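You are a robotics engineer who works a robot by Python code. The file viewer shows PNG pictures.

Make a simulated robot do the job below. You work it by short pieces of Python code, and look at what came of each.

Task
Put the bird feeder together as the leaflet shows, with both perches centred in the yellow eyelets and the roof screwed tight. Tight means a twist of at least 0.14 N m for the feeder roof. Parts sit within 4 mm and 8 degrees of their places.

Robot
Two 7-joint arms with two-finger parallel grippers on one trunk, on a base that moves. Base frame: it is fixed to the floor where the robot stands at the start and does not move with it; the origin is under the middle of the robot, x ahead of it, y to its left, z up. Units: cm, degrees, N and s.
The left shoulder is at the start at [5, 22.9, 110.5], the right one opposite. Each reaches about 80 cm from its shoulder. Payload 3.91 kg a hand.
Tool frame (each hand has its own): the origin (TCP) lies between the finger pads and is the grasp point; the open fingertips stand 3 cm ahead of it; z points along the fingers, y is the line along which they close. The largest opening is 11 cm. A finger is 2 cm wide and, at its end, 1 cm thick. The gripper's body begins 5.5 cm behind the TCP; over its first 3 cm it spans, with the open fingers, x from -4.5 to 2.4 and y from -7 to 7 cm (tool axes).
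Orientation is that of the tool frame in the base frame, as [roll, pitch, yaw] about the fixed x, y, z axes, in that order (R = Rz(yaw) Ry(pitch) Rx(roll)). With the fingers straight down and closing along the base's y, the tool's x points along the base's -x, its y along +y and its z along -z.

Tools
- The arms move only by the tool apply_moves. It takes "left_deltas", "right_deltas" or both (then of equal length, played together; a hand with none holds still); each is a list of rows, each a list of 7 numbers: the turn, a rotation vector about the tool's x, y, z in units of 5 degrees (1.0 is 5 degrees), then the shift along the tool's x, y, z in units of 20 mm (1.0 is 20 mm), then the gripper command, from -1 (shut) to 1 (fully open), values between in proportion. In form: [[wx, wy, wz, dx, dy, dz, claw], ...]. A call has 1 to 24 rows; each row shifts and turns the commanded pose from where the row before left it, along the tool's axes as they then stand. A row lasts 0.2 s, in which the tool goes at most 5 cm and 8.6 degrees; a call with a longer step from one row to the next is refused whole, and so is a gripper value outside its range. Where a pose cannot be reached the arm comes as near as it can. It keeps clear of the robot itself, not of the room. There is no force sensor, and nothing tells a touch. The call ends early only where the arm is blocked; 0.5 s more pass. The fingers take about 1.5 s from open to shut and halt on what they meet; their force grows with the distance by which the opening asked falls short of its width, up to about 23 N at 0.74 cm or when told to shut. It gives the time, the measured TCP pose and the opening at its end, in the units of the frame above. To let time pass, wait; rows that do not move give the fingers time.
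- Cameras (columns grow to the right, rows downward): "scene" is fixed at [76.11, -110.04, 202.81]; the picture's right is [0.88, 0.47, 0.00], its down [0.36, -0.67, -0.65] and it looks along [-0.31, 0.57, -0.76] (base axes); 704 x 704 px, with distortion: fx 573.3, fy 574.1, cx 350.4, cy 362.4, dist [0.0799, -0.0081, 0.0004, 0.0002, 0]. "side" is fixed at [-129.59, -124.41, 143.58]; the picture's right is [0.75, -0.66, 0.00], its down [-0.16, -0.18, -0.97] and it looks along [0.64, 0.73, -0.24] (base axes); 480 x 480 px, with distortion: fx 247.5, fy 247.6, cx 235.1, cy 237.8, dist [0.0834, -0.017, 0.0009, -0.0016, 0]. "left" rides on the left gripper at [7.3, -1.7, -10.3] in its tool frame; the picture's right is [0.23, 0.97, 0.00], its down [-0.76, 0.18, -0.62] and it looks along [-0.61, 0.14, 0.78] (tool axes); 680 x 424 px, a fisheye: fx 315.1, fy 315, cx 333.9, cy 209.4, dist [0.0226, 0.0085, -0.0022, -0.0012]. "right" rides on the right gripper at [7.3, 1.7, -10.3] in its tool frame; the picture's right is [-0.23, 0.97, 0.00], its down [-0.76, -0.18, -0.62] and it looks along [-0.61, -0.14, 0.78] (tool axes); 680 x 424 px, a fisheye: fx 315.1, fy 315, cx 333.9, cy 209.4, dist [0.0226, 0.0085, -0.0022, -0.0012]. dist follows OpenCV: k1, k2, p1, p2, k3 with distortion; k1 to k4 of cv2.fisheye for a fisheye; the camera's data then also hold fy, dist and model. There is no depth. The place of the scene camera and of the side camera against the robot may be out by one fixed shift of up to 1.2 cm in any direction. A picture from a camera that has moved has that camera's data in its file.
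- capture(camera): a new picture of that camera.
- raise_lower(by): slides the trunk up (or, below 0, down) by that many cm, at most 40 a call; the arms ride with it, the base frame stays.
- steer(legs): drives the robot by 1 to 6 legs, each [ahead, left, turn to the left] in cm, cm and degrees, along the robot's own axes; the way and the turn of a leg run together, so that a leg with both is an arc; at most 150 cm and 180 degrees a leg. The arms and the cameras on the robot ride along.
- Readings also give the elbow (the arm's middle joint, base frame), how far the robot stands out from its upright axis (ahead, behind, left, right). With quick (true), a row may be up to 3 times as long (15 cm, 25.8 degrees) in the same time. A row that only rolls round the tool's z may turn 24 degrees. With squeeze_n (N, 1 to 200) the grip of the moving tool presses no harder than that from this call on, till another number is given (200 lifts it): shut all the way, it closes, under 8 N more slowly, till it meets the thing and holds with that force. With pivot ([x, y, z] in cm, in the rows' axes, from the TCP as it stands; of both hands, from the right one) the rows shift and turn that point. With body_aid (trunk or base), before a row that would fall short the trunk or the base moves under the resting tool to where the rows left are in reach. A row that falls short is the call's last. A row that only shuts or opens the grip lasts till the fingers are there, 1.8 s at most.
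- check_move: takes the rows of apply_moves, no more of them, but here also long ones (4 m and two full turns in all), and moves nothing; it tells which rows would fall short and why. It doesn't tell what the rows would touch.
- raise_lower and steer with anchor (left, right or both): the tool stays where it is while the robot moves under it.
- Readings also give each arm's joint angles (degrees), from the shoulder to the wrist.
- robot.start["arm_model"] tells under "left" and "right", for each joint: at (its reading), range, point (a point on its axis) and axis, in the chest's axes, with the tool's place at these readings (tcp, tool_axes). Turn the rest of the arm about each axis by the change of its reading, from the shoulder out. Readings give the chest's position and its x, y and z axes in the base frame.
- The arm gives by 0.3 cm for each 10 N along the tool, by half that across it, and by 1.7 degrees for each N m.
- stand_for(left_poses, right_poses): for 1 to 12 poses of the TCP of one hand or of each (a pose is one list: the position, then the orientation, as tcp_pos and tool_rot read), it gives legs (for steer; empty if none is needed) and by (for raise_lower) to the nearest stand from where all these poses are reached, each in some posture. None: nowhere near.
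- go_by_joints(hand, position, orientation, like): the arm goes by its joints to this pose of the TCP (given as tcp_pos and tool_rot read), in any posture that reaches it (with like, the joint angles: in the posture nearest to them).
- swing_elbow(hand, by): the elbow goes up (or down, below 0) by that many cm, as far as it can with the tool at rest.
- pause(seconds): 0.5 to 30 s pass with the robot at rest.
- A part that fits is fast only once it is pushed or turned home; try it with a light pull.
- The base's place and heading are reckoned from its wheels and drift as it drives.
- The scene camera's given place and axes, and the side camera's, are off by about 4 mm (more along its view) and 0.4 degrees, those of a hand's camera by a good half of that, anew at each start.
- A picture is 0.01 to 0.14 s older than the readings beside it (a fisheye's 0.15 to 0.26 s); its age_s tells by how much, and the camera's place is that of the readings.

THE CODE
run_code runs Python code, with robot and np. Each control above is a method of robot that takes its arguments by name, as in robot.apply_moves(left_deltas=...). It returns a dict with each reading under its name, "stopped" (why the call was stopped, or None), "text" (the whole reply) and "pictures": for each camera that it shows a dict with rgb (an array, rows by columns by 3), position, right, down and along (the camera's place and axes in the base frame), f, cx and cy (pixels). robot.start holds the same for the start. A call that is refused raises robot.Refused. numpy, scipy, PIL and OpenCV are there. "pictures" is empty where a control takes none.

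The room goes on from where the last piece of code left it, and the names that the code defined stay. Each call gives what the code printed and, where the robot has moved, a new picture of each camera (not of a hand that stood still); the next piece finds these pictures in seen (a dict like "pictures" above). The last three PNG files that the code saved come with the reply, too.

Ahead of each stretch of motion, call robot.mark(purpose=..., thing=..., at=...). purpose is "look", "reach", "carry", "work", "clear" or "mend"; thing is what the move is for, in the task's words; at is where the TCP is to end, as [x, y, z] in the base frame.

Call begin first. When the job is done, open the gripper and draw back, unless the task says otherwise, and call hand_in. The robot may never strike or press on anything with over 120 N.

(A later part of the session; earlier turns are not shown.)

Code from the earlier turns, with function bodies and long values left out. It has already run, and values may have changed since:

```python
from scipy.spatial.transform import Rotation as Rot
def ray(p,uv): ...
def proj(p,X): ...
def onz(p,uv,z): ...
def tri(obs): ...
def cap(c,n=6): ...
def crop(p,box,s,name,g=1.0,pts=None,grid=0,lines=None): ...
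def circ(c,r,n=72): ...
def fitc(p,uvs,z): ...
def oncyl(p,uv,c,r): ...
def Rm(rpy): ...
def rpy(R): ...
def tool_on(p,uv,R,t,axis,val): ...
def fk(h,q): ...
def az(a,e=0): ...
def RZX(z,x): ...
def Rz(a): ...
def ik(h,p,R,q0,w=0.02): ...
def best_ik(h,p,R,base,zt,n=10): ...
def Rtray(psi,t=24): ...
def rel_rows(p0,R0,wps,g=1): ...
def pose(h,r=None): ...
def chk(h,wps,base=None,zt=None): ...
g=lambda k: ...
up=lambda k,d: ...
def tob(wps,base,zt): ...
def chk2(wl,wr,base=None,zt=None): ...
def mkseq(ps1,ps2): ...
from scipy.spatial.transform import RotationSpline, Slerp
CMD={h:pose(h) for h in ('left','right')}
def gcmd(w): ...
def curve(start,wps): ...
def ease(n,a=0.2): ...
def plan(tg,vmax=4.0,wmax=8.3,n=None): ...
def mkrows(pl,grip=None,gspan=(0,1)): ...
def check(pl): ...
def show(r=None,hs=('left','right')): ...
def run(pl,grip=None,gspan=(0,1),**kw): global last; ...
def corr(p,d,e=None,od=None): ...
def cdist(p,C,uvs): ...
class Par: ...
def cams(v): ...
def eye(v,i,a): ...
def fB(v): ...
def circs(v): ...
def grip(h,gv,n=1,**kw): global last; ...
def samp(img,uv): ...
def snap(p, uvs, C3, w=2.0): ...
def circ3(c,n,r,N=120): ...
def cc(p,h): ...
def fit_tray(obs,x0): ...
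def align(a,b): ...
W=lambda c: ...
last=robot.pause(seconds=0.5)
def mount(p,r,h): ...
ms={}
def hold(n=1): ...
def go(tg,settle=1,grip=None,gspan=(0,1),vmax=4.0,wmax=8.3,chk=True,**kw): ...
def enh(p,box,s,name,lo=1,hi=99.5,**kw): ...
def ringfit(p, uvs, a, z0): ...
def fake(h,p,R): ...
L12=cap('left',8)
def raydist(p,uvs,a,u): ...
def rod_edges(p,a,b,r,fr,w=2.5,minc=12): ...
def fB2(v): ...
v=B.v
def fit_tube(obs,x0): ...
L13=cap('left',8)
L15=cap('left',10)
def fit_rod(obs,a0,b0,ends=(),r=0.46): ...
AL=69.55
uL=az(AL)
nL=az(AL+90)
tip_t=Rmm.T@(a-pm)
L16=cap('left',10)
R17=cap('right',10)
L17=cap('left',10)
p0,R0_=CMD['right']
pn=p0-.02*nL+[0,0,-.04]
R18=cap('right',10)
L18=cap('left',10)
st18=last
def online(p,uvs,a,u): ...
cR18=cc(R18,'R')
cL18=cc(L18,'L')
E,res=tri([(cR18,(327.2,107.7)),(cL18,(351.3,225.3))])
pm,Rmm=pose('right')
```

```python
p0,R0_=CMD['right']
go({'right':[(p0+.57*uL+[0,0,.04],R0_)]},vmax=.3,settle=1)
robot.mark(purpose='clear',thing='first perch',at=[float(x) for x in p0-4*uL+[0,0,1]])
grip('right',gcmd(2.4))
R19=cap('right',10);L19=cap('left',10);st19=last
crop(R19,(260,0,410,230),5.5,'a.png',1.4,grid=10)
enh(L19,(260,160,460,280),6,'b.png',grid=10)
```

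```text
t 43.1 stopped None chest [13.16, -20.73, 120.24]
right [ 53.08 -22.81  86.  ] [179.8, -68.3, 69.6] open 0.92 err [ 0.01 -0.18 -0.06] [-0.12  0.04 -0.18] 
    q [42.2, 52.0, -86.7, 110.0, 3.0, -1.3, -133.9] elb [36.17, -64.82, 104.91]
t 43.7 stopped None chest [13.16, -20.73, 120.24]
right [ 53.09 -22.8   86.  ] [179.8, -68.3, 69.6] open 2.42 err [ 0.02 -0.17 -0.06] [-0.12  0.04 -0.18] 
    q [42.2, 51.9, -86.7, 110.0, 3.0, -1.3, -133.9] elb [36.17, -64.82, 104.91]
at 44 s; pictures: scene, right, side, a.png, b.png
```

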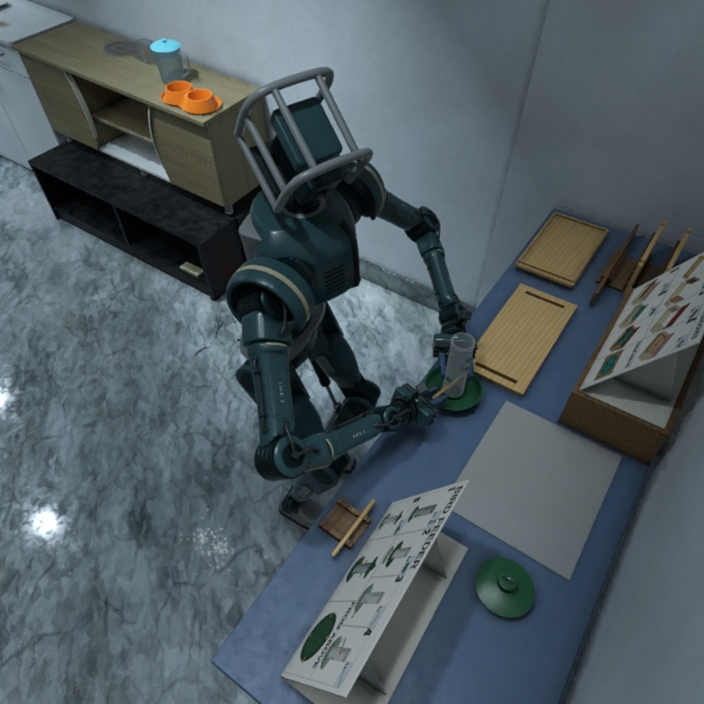

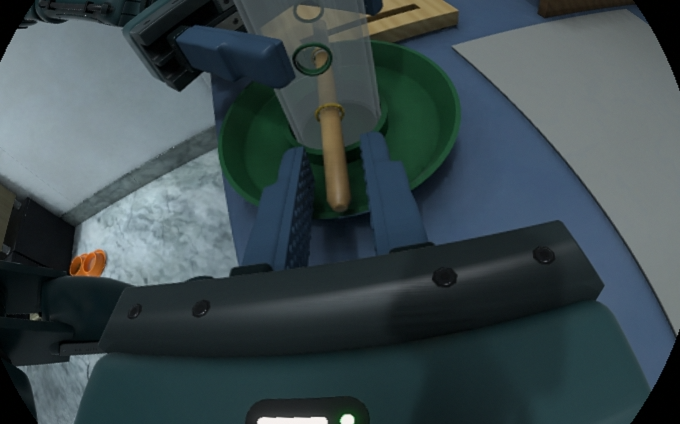

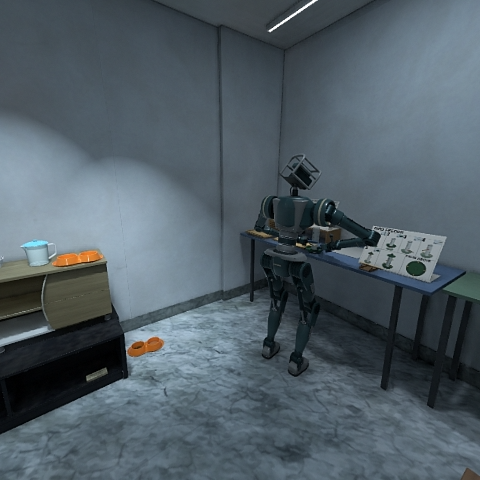

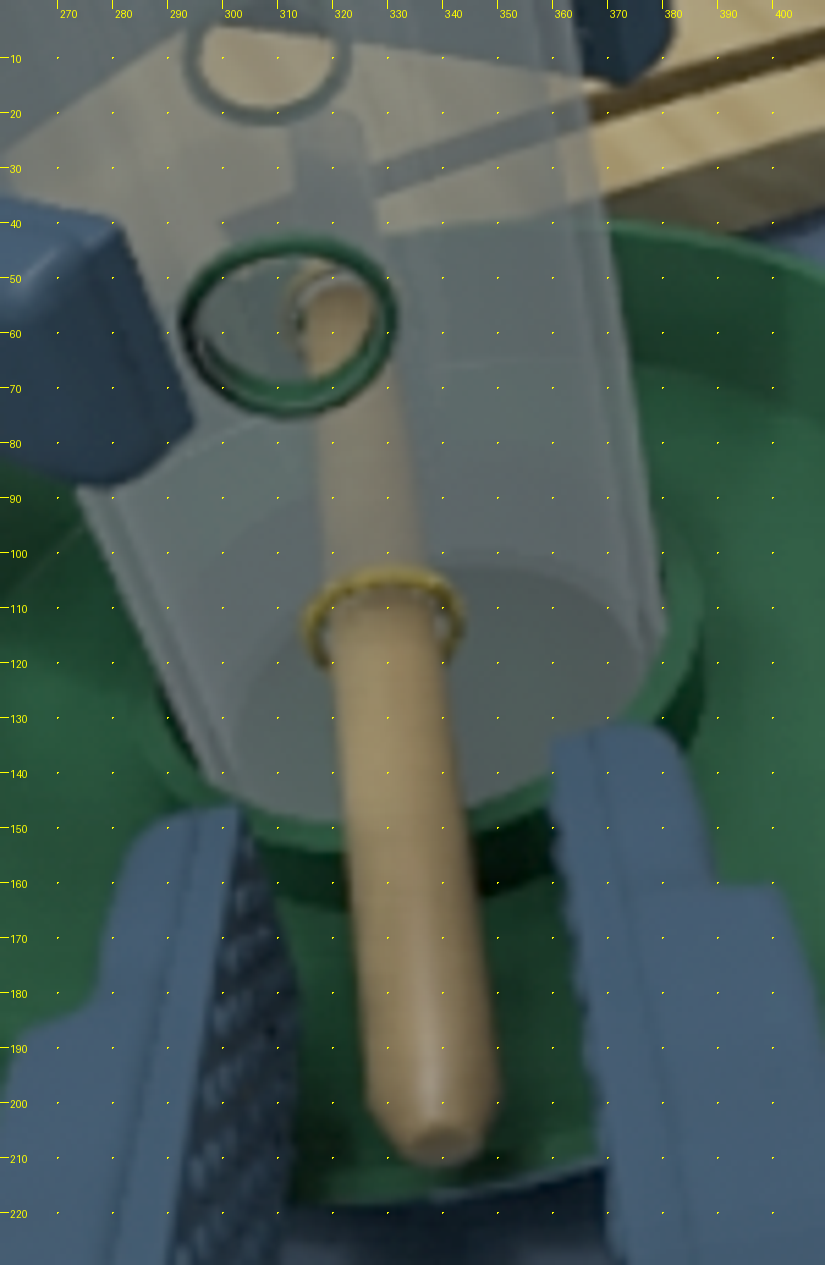

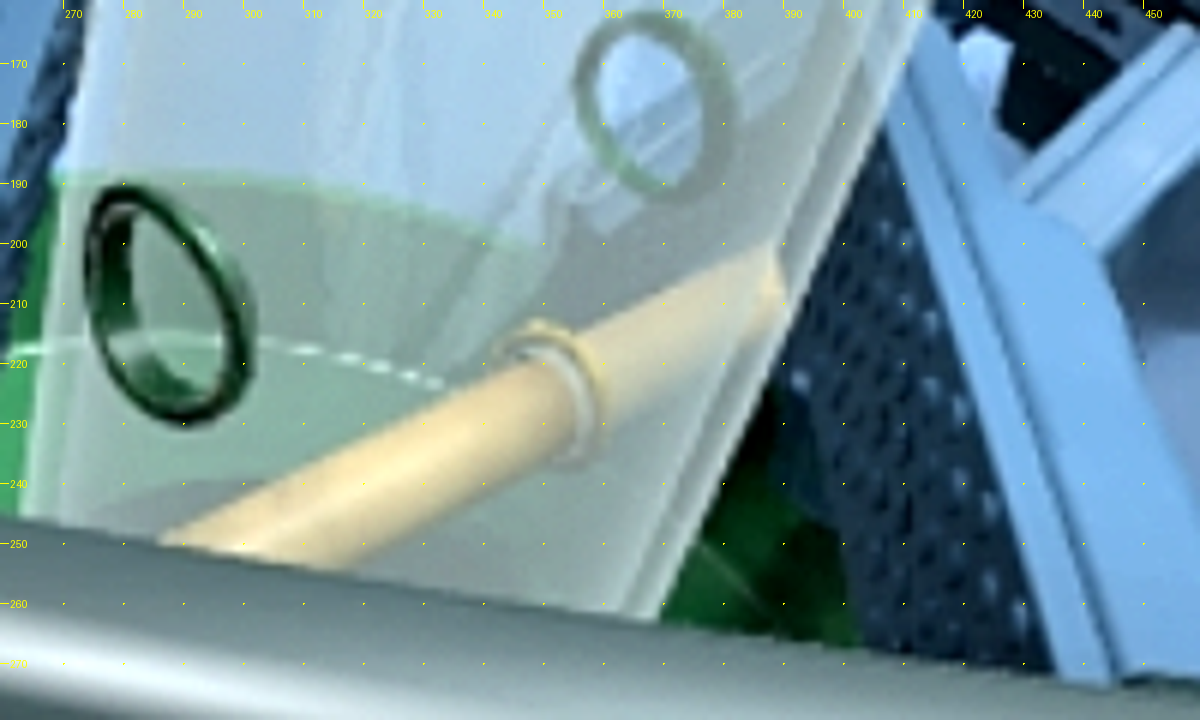

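```python
cR19=cc(R19,'R')
s=online(cR19,[(339.3,208),(329.3,114),(321,57),(318.5,22)],E,az(AL,0)); print(np.round(s,2),'len',s[3]-s[0],'offcentre',(s[0]+s[3])/2-(s[1]+s[2])/2, 'by rear',s[0]+8-2.68-s[1])
u2=v['p2a']-v['p2b']; u2[2]=0; u2/=np.linalg.norm(u2); a2=np.degrees(np.arctan2(u2[1],u2[0]))
Rp2=RZX([0,0,-1],u2); G2=v['p2b']+1.15*u2; pp2=G2+[0,0,1.8]
p0,R0_=CMD['right']
Rmid=Slerp([0,1],Rot.from_matrix([R0_,Rp2]))(0.6).as_matrix()
tg={'right':[(p0-3.5*uL+[0,0,1.5],R0_),(np.array([49.5,-50,92.]),Rmid),(pp2+[0,0,3.3],Rp2)]}
if abs(s[0]+8-2.68-s[1])<.2:
    robot.mark(purpose='reach',thing='second perch',at=[float(x) for x in pp2])
    go(tg,settle=2)
    R20=cap('right',8);st20=last
    c=cc(R20,'R'); crop(R20,(230,0,470,280),4,'a.png',1.4,grid=10,lines=[proj(c,[v['p2a']+(v['p2b']-v['p2a'])*f for f in np.linspace(0,1,20)])])
```

```text
[-5.46 -0.15  5.07  9.94] len 15.39677438922234 offcentre -0.21791452913927012 by rear 0.015885068039162675
t 48.0 stopped None chest [13.16, -20.73, 120.2]
right [ 50.05 -68.26  87.5 ] [-179.9, -0.2, 82.0] open 2.42 err [ 0.11 -0.05  0.06] [ 0.21  0.07 -0.19] 
    q [98.1, 92.9, -123.2, 101.8, -95.7, 65.4, -66.5] elb [23.25, -73.83, 119.15]
at 48 s; pictures: scene, right, side, a.png
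```

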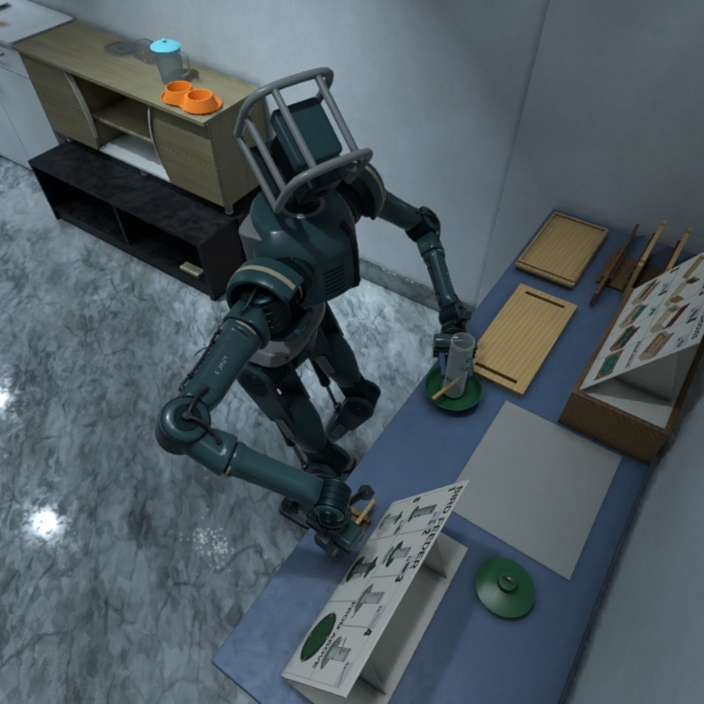

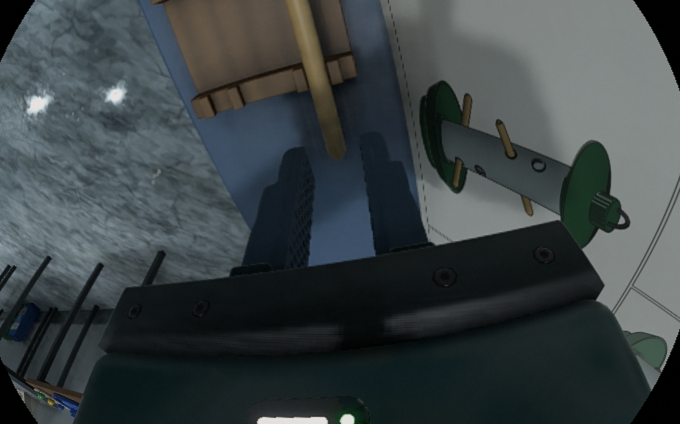

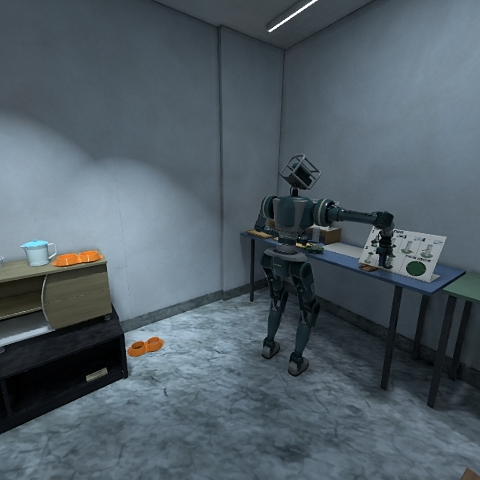

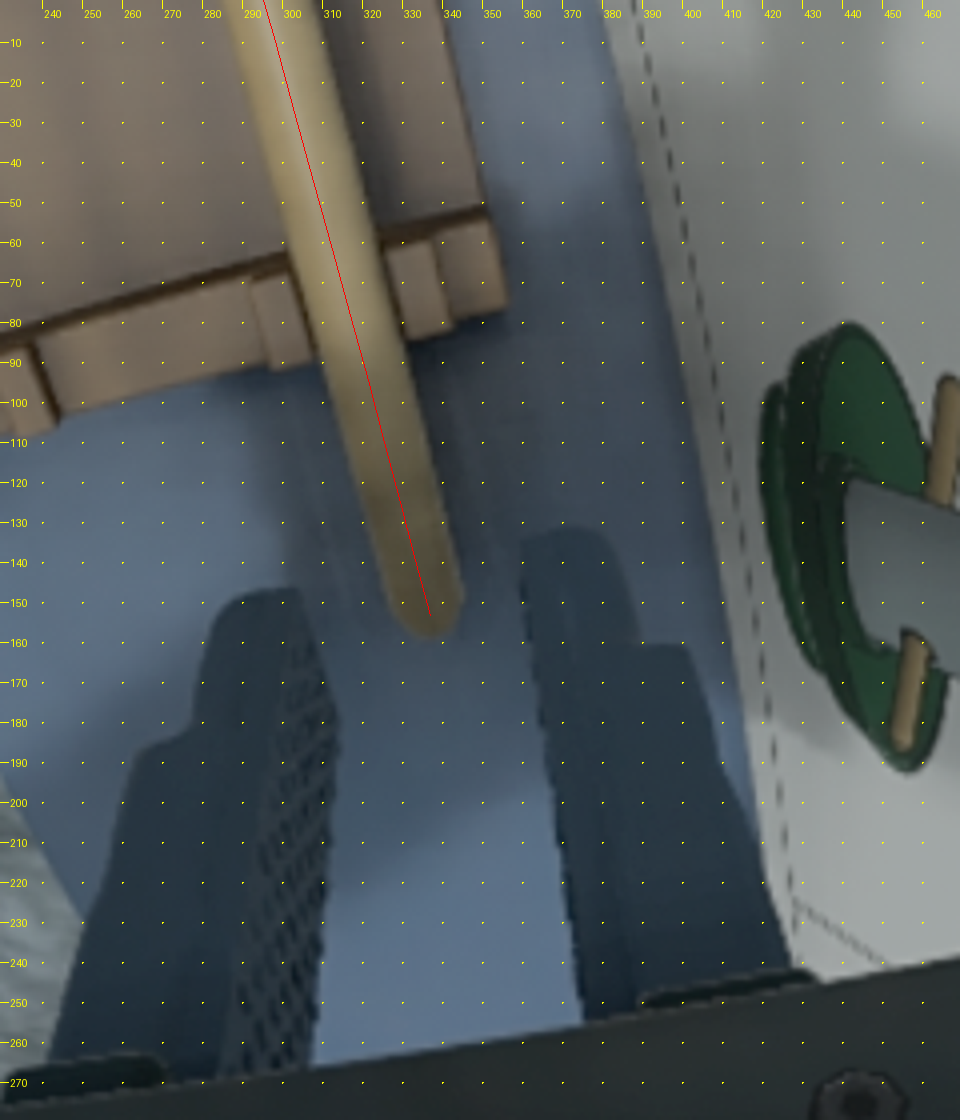

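```python
eR=pose('right')[0]-CMD['right'][0]
go({'right':[(pp2-eR*[1,1,0]-.05*u2,Rp2)]},vmax=1.0,settle=0,grip={'right':gcmd(1.8)})
grip('right',-1)
R21=cap('right',8);st21=last
c=cc(R21,'R'); crop(R21,(230,0,470,280),4,'a.png',1.4,grid=10,lines=[proj(c,[v['p2a']+(v['p2b']-v['p2a'])*f for f in np.linspace(0,1,20)])])
pm,Rmm=pose('right'); tip_t=Rmm.T@(v['p2a']-pm); u_t=Rmm.T@u2; print(tip_t,u_t)
AU=159.55; uU=az(AU); nU=az(AU+90); TC=np.array([56.03,-15.57,0]); ZU=93.55
def Wp(tip,a): R=Rz(a-a2)@Rmm; return (np.array(tip,float)-R@tip_t,R)
p0,R0_=CMD['right']
tg={'right':[(p0+[0,.2,3.5],R0_),Wp([52.8,-38,93],a2),Wp([58,-26.5,94.3],100),Wp([62.5,-20.8,94],135),Wp(TC+[0,0,ZU]-5.0*uU,AU)]}
pl=plan(tg,vmax=3.5); print(len(pl['right']),check(pl))
for p,R in pl['right']: print(np.round(p,1),np.round(p+R@tip_t,1),round(np.linalg.norm((p+R@tip_t-TC)[:2]),1))
```

```text
t 49.4 stopped None chest [13.16, -20.73, 120.2]
right [ 49.91 -68.23  84.06] [-179.9, -0.2, 82.0] open 1.83 err [ 0.1  -0.03 -0.08] [ 0.21  0.07 -0.19] 
    q [93.7, 89.4, -126.1, 98.9, -95.3, 58.0, -65.7] elb [25.06, -73.68, 119.24]
t 50.0 stopped None chest [13.16, -20.73, 120.2]
right [ 49.91 -68.22  84.08] [-179.9, -0.2, 82.0] open 0.9 err [ 0.1  -0.02 -0.06] [ 0.21  0.07 -0.19] 
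    q [93.7, 89.4, -126.1, 98.9, -95.3, 58.1, -65.7] elb [25.06, -73.68, 119.24]
[14.85225212 -0.02240461  1.79912043] [ 0.99998842 -0.00330648  0.00349641]
27 every row is in reach
[ 49.8 -68.2  84.9] [ 51.8 -53.5  83.1] 38.1
[ 49.8 -68.1  86.2] [ 51.8 -53.4  84.4] 38.1
[ 49.8 -68.   87.7] [ 51.8 -53.3  85.9] 37.9
[ 49.8 -67.3  89.1] [ 51.9 -52.5  87.3] 37.2
[ 49.9 -65.3  90.7] [ 52.1 -50.6  88.9] 35.2
[ 50.  -62.4  92.1] [ 52.3 -47.7  90.3] 32.4
[ 50.2 -59.2  93.2] [ 52.6 -44.5  91.4] 29.1
[ 50.4 -55.9  94.1] [ 52.7 -41.2  92.3] 25.9
[ 50.7 -53.1  94.7] [ 52.8 -38.4  92.9] 23.0
[ 51.4 -50.7  95.1] [ 53.  -36.   93.3] 20.6
[ 52.9 -48.5  95.4] [ 53.9 -33.6  93.7] 18.2
[ 54.9 -46.2  95.7] [ 55.1 -31.4  94. ] 15.8
[ 57.2 -44.1  95.9] [ 56.5 -29.3  94.2] 13.7
[ 59.5 -42.1  96. ] [ 57.6 -27.4  94.3] 11.9
[ 61.5 -40.3  96. ] [ 58.3 -25.8  94.3] 10.5
[ 63.8 -38.7  96. ] [ 59.3 -24.5  94.3] 9.5
[ 66.2 -37.1  96. ] [ 60.4 -23.5  94.2] 9.0
[ 68.6 -35.7  95.9] [ 61.5 -22.6  94.2] 8.9
[ 70.7 -34.2  95.9] [ 62.3 -21.9  94.1] 8.9
[ 72.3 -32.6  95.8] [ 62.6 -21.3  94. ] 8.7
[ 73.2 -30.8  95.7] [ 62.4 -20.6  94. ] 8.1
[ 73.7 -28.9  95.6] [ 62.  -19.8  93.9] 7.3
[ 74.2 -27.   95.5] [ 61.6 -19.   93.8] 6.6
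[ 74.4 -25.3  95.5] [ 61.3 -18.4  93.7] 6.0
[ 74.6 -24.   95.4] [ 61.  -17.9  93.6] 5.5
[ 74.6 -23.1  95.3] [ 60.8 -17.5  93.6] 5.2
[ 74.6 -22.5  95.3] [ 60.7 -17.3  93.5] 5.0
at 50 s; pictures: scene, right, side, a.png
```

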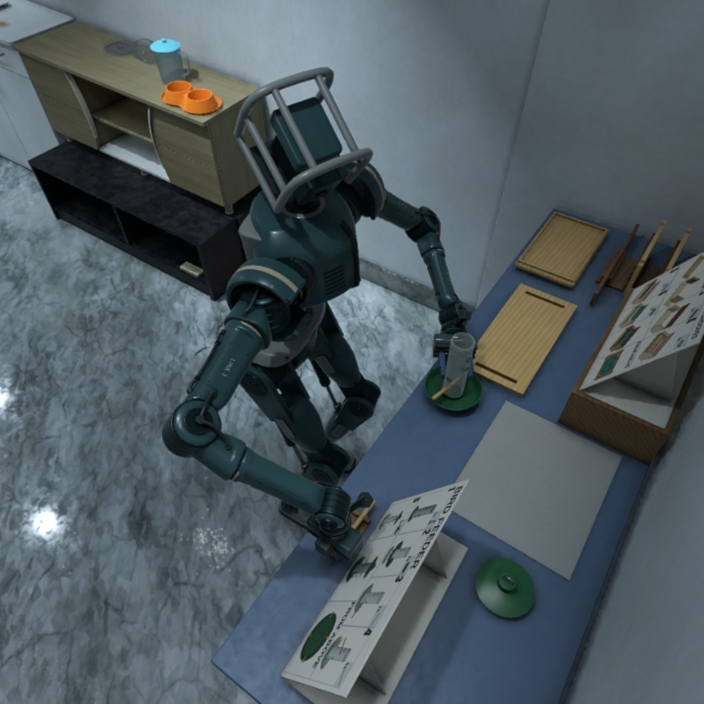

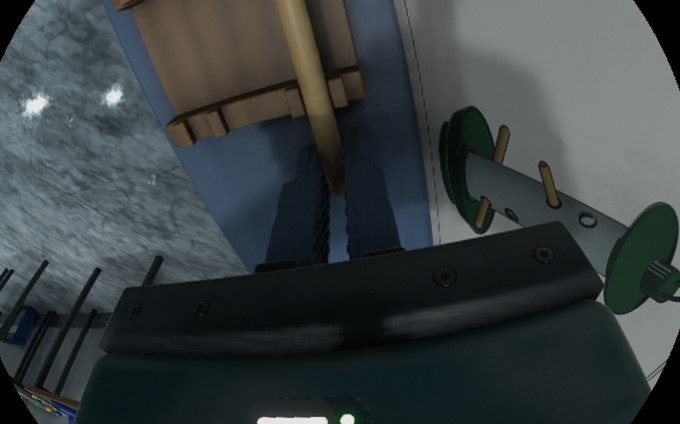

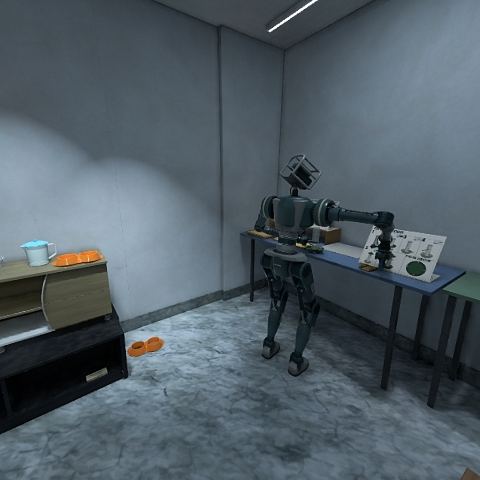

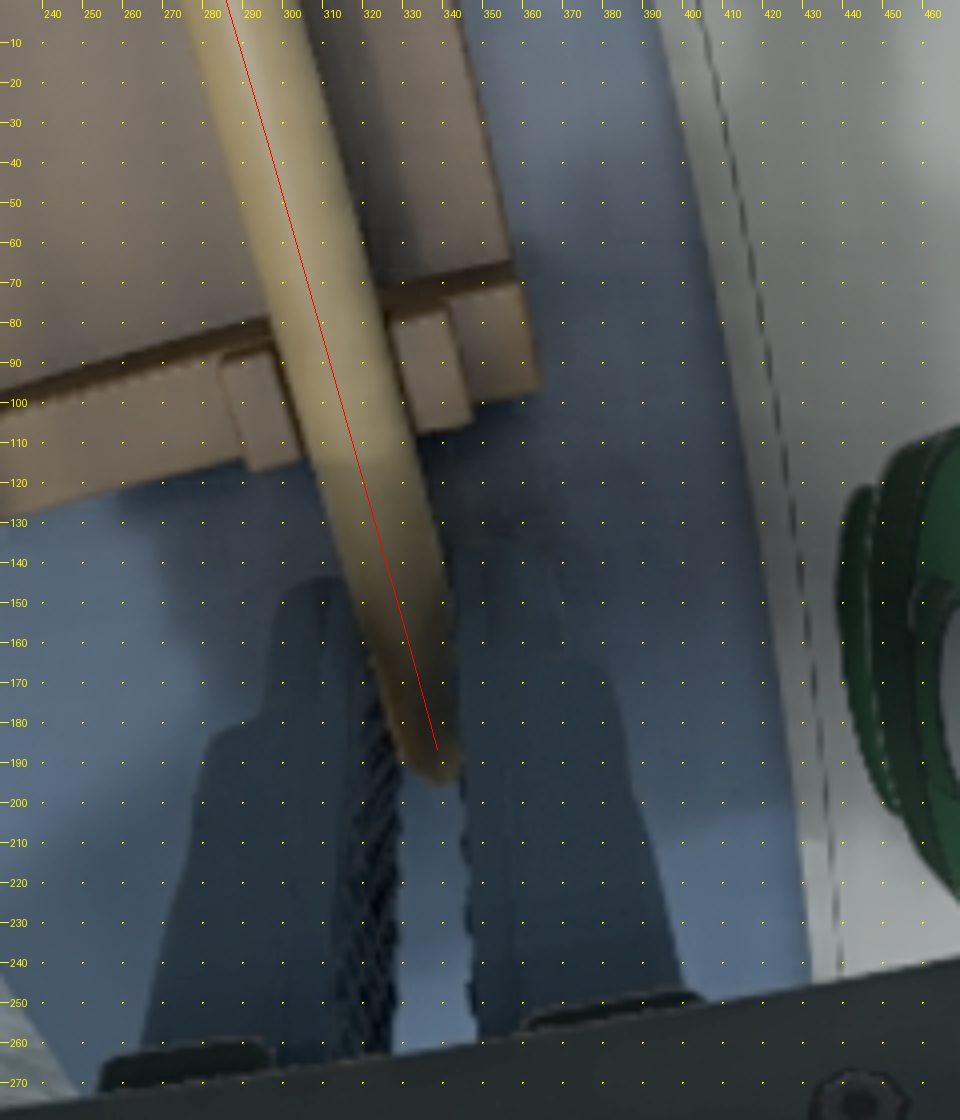

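```python
robot.mark(purpose='carry',thing='second perch',at=[float(x) for x in tg['right'][-1][0]])
go(tg,vmax=4.0,settle=2)
R22=cap('right',10);L22=cap('left',10);st22=last
crop(R22,(230,0,470,280),3,'a.png',1.4,grid=10)
enh(L22,(170,0,350,110),8,'b.png',grid=10)
```

```text
t 55.7 stopped None chest [13.16, -20.74, 120.22]
right [ 74.71 -22.74  95.2 ] [179.9, -0.2, 159.2] open 0.9 err [ 0.08 -0.21 -0.1 ] [ 0.19 -0.07 -0.16] 
    q [87.9, 4.7, -101.3, 40.7, -82.3, 81.1, -118.3] elb [51.31, -40.53, 118.82]
at 56 s; pictures: scene, right, side, a.png, b.png
```

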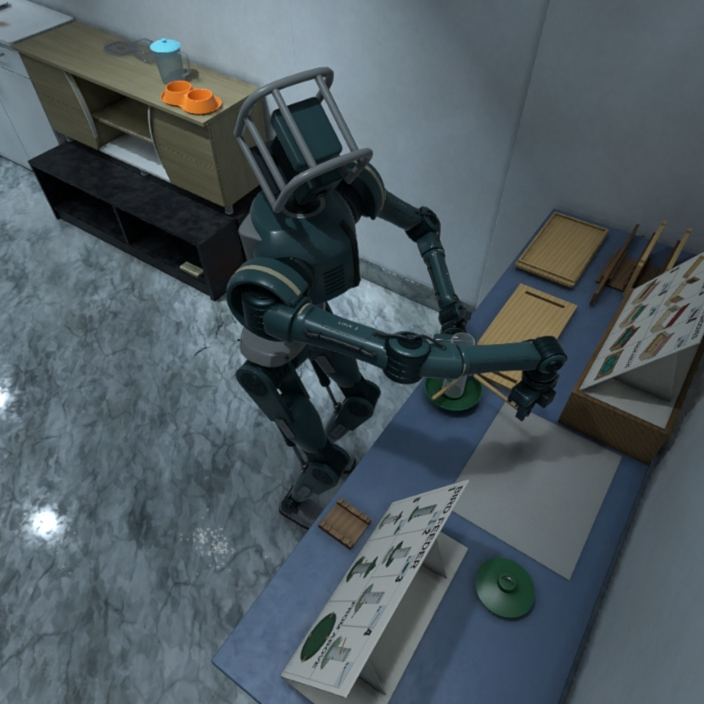

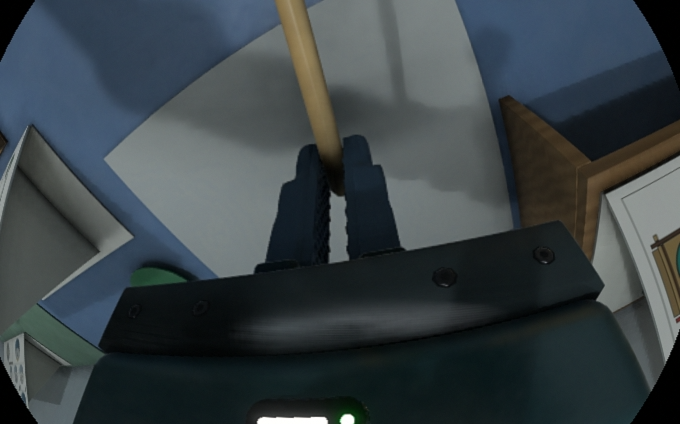

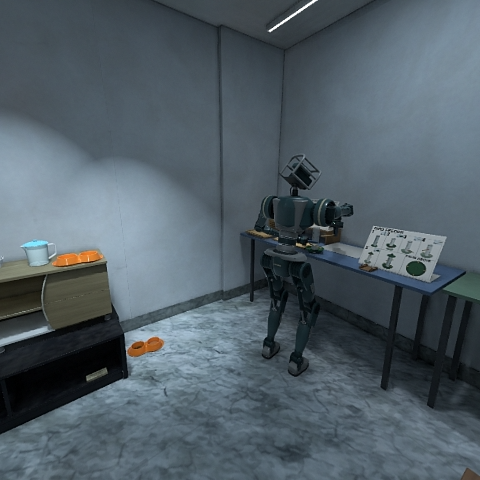

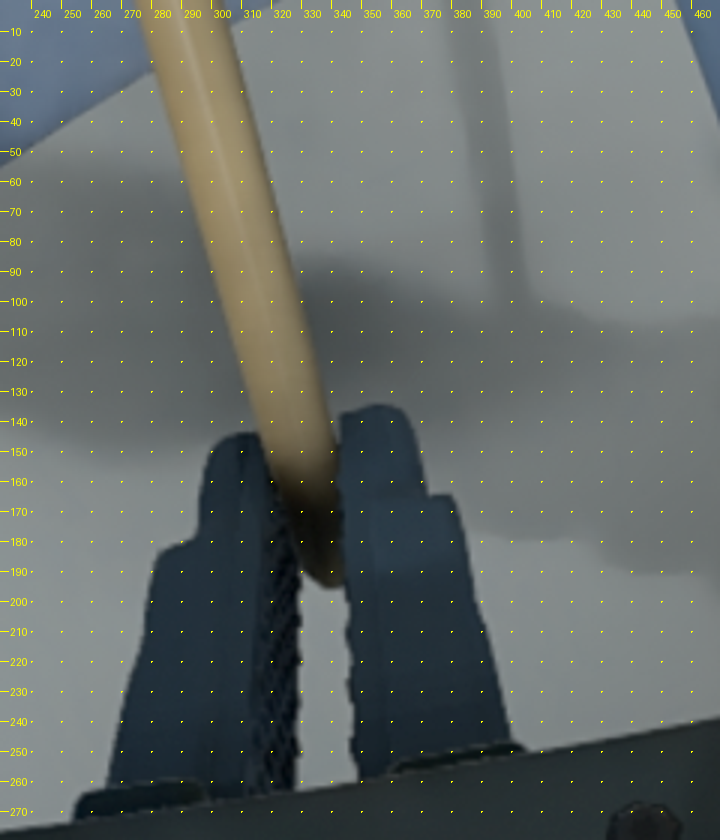

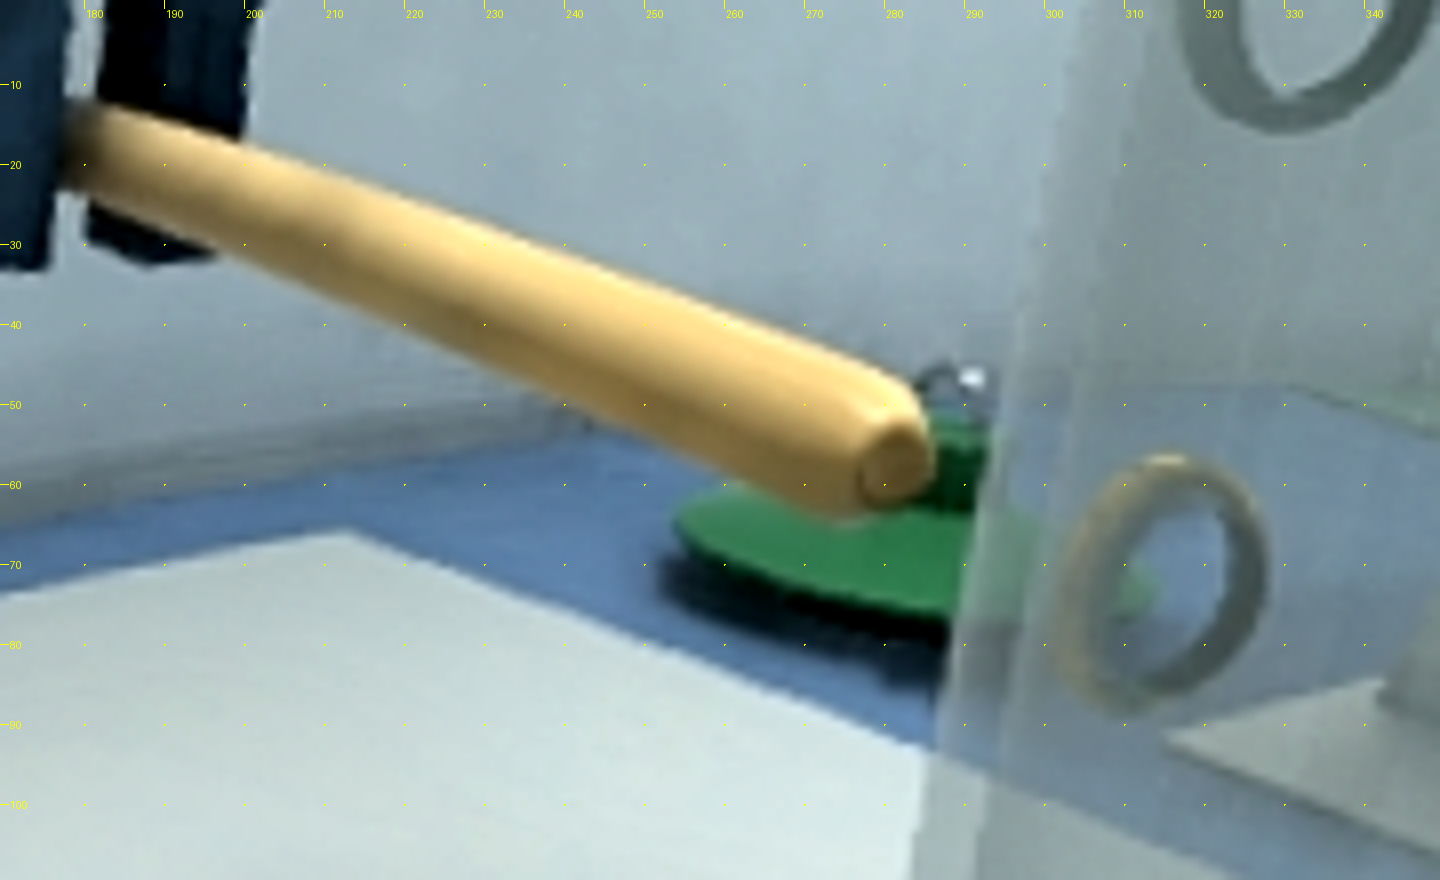

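```python
cR22=cc(R22,'R'); cL22=cc(L22,'L')
pm,Rmm=pose('right'); a0=pm+Rmm@tip_t; b0=a0-16*(Rmm@u_t); print('nominal',a0,b0, proj(cL22,a0),proj(cR22,b0))
eR22=rod_edges(cR22,a0,b0,.46,np.linspace(.52,.84,8),w=4)
eL22=rod_edges(cL22,a0,b0,.46,np.linspace(.07,.8,10),w=4)
a,b,u=fit_rod([(cR22,eR22),(cL22,eL22)],a0,b0,ends=[(cR22,'b',(339,191)),(cL22,'a',(281.3,57.3))])
xt=fit_tube([(cL22,0,180,(351.3,225.5)),(cL22,1,180,(368.8,177.3)),(cL22,1,0,(287.3,210.3)),(cL22,2,90,(418,128)),(cL22,2,270,(315,72.3)),(cL22,3,90,(453,33))],[55.86,-15.39,69.5,0,2.65])
Cc=np.array([xt[0],xt[1],v['ez'][2]+xt[3]]); E2=Cc-2.66*az(xt[2]+90)
d=E2-a; print('E2',E2,'along',d@uU,'lateral',d@nU,'up',d[2])
print('matA',proj(cR22,v['matA']),proj(cL22,v['matA']),'leaf',proj(cR22,v['leaf']))
enh(L22,(240,20,450,160),6.5,'b.png',grid=10,lines=[proj(cL22,[a+u*t for t in np.linspace(-5,9,20)]),proj(cL22,circ3(a-.45*u,u,.46)),proj(cL22,circ3(Cc-2.8*uU,uU,.65)),proj(cL22,circ3(Cc+2.8*uU,uU,.65))])
crop(R22,(10,110,150,250),7,'a.png',1.2,grid=10,pts=np.r_[proj(cR22,v['matA']),proj(cR22,v['leaf'])])
```

```text
nominal [ 60.81310607 -17.48167281  93.45269821] [ 75.78898717 -23.11398897  93.45288287] [[280.37032292  58.96450893]] [[339.53088909 192.74205682]]
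tip [ 60.69 -17.24  93.6 ] rear [ 75.63 -22.98  93.53] az 158.97 el 0.28 res [-0.2  0.2 -0.3 -0.3 -1.4 -0.2  0.  -0.2 -0.3  0.1  0.4  0.5  0.3  0.1
  0.2  0.1  0.2  0.2  0.3  0.2  0.2  0.3  2.5  0.2  0.3  0.2  0.5 -0.5
 -0.6 -0.1  0.1 -0.   0.   0. ]
tube [ 5.593e+01 -1.564e+01  6.976e+01 -1.000e-02  2.670e+00] [ 0.2  0.2  0.1  0.  -0.2 -0.1 -0.1 -0.8 -0.3  0.9  0.3  0.1  0.2]
E2 [ 58.42808575 -16.55777687  93.53459241] along 2.359699274611815 lateral 0.1551623201477105 up -0.0686831820261915
matA [[102.47263376 157.9077578 ]] [[345.57274446 119.02751087]] leaf [[ 28.01918991 123.64106204]]
at 56 s; pictures: b.png, a.png
```

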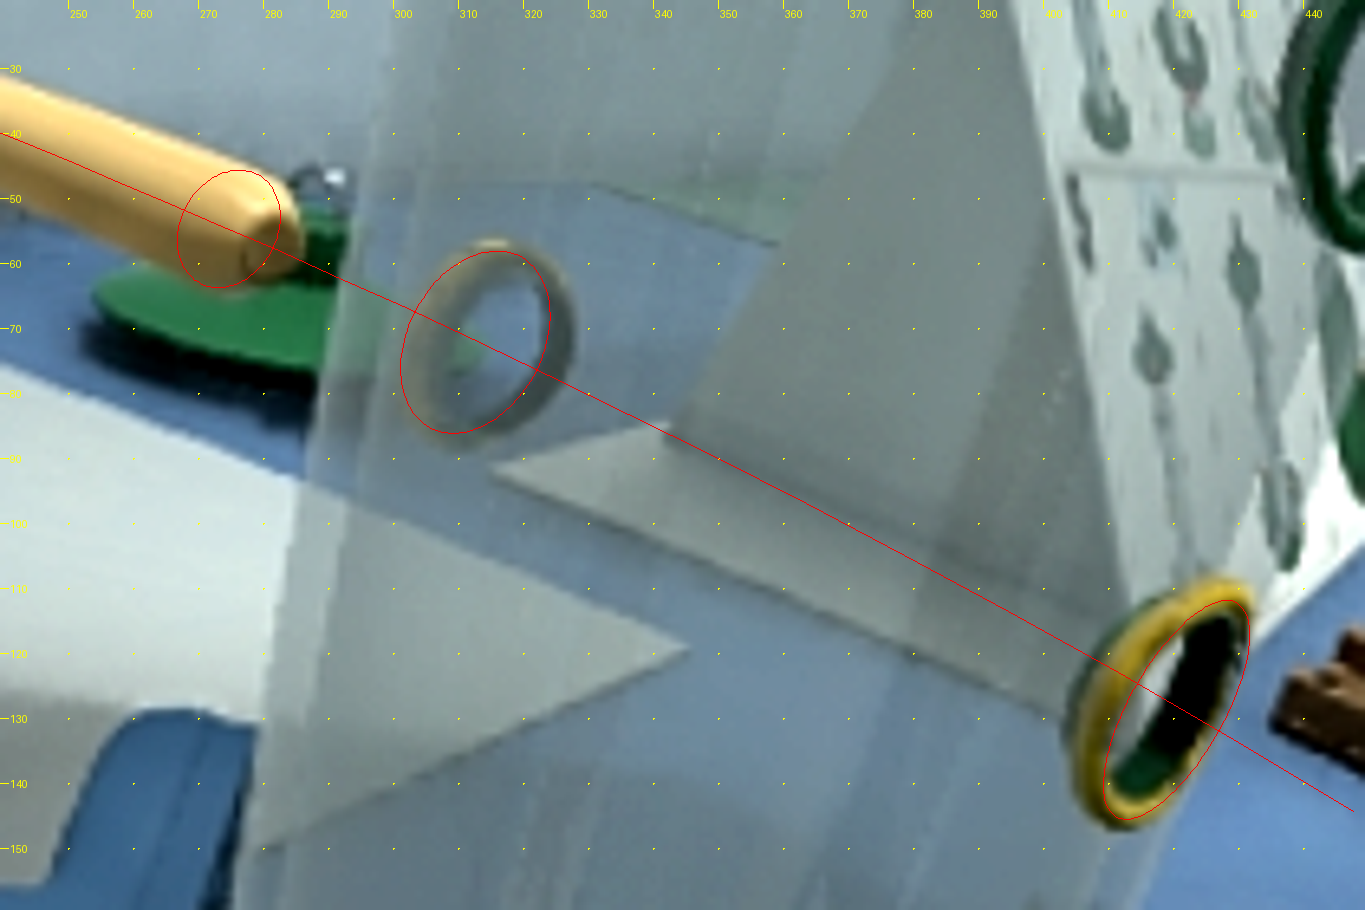

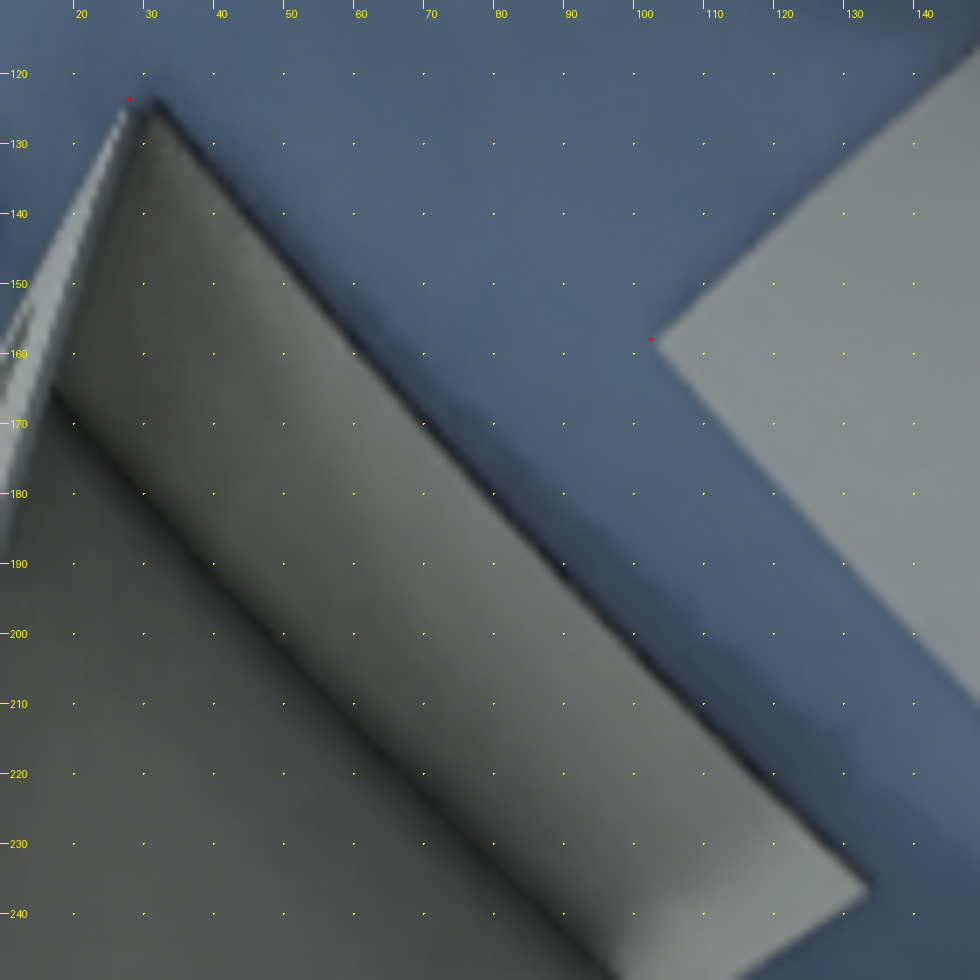

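```python
def avgcam(ps,base):
    q=dict(base); q['position']=np.mean([p['position'] for p in ps],0)
    for k in ('right','down','along'): q[k]=np.mean([p[k] for p in ps],0)
    return q
Ls=[L12,L13,L15,L16,L17,L18,L19,L22]; print(np.array([p['position'] for p in Ls]))
cL22=cc(avgcam(Ls,L22),'L')
a,b,u=fit_rod([(cR22,eR22),(cL22,eL22)],a0,b0,ends=[(cR22,'b',(339,191)),(cL22,'a',(281.3,57.3))])
xt=fit_tube([(cL22,0,180,(351.3,225.5)),(cL22,1,180,(368.8,177.3)),(cL22,1,0,(287.3,210.3)),(cL22,2,90,(418,128)),(cL22,2,270,(315,72.3)),(cL22,3,90,(453,33))],[55.86,-15.39,69.5,0,2.65])
Cc=np.array([xt[0],xt[1],v['ez'][2]+xt[3]]); E2=Cc-2.66*az(xt[2]+90)
d=E2-a; print('E2',E2,'along',d@uU,'lateral',d@nU,'up',d[2])
for nm,p,r in [('R18',R18,st18),('R19',R19,st19),('R20',R20,st20),('R21',R21,st21),('R22',R22,st22)]:
    aa,bb=mount(p,r,'right'); print(nm,np.round(aa,2),np.round(np.degrees(Rot.from_matrix(ms['R0'][1].T@bb).as_rotvec()),2))
print('in tool',Rmm.T@(a-pm),Rmm.T@(b-pm))
```

```text
[[52.71 -4.29 96.84]
 [52.71 -4.27 96.84]
 [52.71 -4.27 96.84]
 [52.71 -4.28 96.84]
 [52.68 -4.24 96.82]
 [52.57 -4.27 96.82]
 [52.57 -4.27 96.81]
 [52.57 -4.31 96.82]]
tip [ 60.75 -17.24  93.6 ] rear [ 75.68 -23.01  93.49] az 158.84 el 0.38 res [-0.   0.4 -0.2 -0.3 -1.4 -0.1  0.1 -0.2 -0.4  0.   0.4  0.6  0.3  0.1
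  0.3  0.1  0.3  0.2  0.3  0.3  0.3  0.3  2.5  0.3  0.4  0.3  0.5 -0.2
 -0.2  0.   0.  -0.   0.   0. ]
tube [ 5.601e+01 -1.560e+01  6.974e+01 -1.000e-02  2.670e+00] [ 0.1  0.2  0.1  0.  -0.2 -0.2 -0.1 -0.8 -0.2  0.9  0.4  0.1  0.2]
E2 [ 58.50756261 -16.52071369  93.54120042] along 2.3552817618489583 lateral 0.11341679786757294 up -0.0559786648519065
R18 [  7.31   1.65 -10.34] [ 0.06 -0.29  0.08]
R19 [  7.3    1.71 -10.28] [-0.11 -0.18  0.06]
R20 [  7.1    1.66 -10.27] [-0.12 -0.17  0.07]
R21 [  7.02   1.75 -10.46] [-0.06 -0.27  0.11]
R22 [  7.32   1.81 -10.47] [ 0.03 -0.35  0.03]
in tool [14.99473509  0.18526329  1.65549826] [-1.00586076  0.08439311  1.70519704]
at 56 s; pictures: none, as the robot has not moved
```

```python
AU=159.65; uU=az(AU); nU=az(AU+90)
tip_t=Rmm.T@(a-pm)
p0,R0_=CMD['right']; Rn=Rz(.55)@R0_; pn=p0+(R0_@tip_t-Rn@tip_t)+.05*nU+[0,0,-.05]
robot.mark(purpose='work',thing='second perch',at=[float(x) for x in pn+13*uU])
go({'right':[(pn+1.0*uU,Rn),(pn+4.2*uU,Rn)]},vmax=.55,settle=2)
show(hs=('left',))
R23=cap('right',8);L23=cap('left',8);st23=last
enh(L23,(220,10,450,160),6,'b.png',grid=10)
crop(R23,(230,0,470,280),3,'a.png',1.4,grid=10)
```

```text
t 58.0 stopped None chest [13.16, -20.73, 120.22]
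right [ 70.83 -21.08  95.12] [179.9, -0.3, 159.7] open 0.9 err [ 0.1  -0.1  -0.13] [ 0.22  0.02 -0.21] 
    q [89.3, 9.4, -102.0, 56.8, -83.6, 79.6, -107.6] elb [51.38, -42.9, 119.63]
t 58.0 stopped None chest [13.16, -20.73, 120.22]
left [ 55.39 -14.34  89.49] [11.8, -89.8, 102.8] open 5.66 err [ 0.14 -0.17 -0.11] [-0.19 -0.04 -0.4 ] 
    q [33.6, 42.0, -73.3, 95.4, 4.4, 24.5, -140.3] elb [28.19, 23.11, 100.04]
at 58 s; pictures: scene, right, side, b.png, a.png
```

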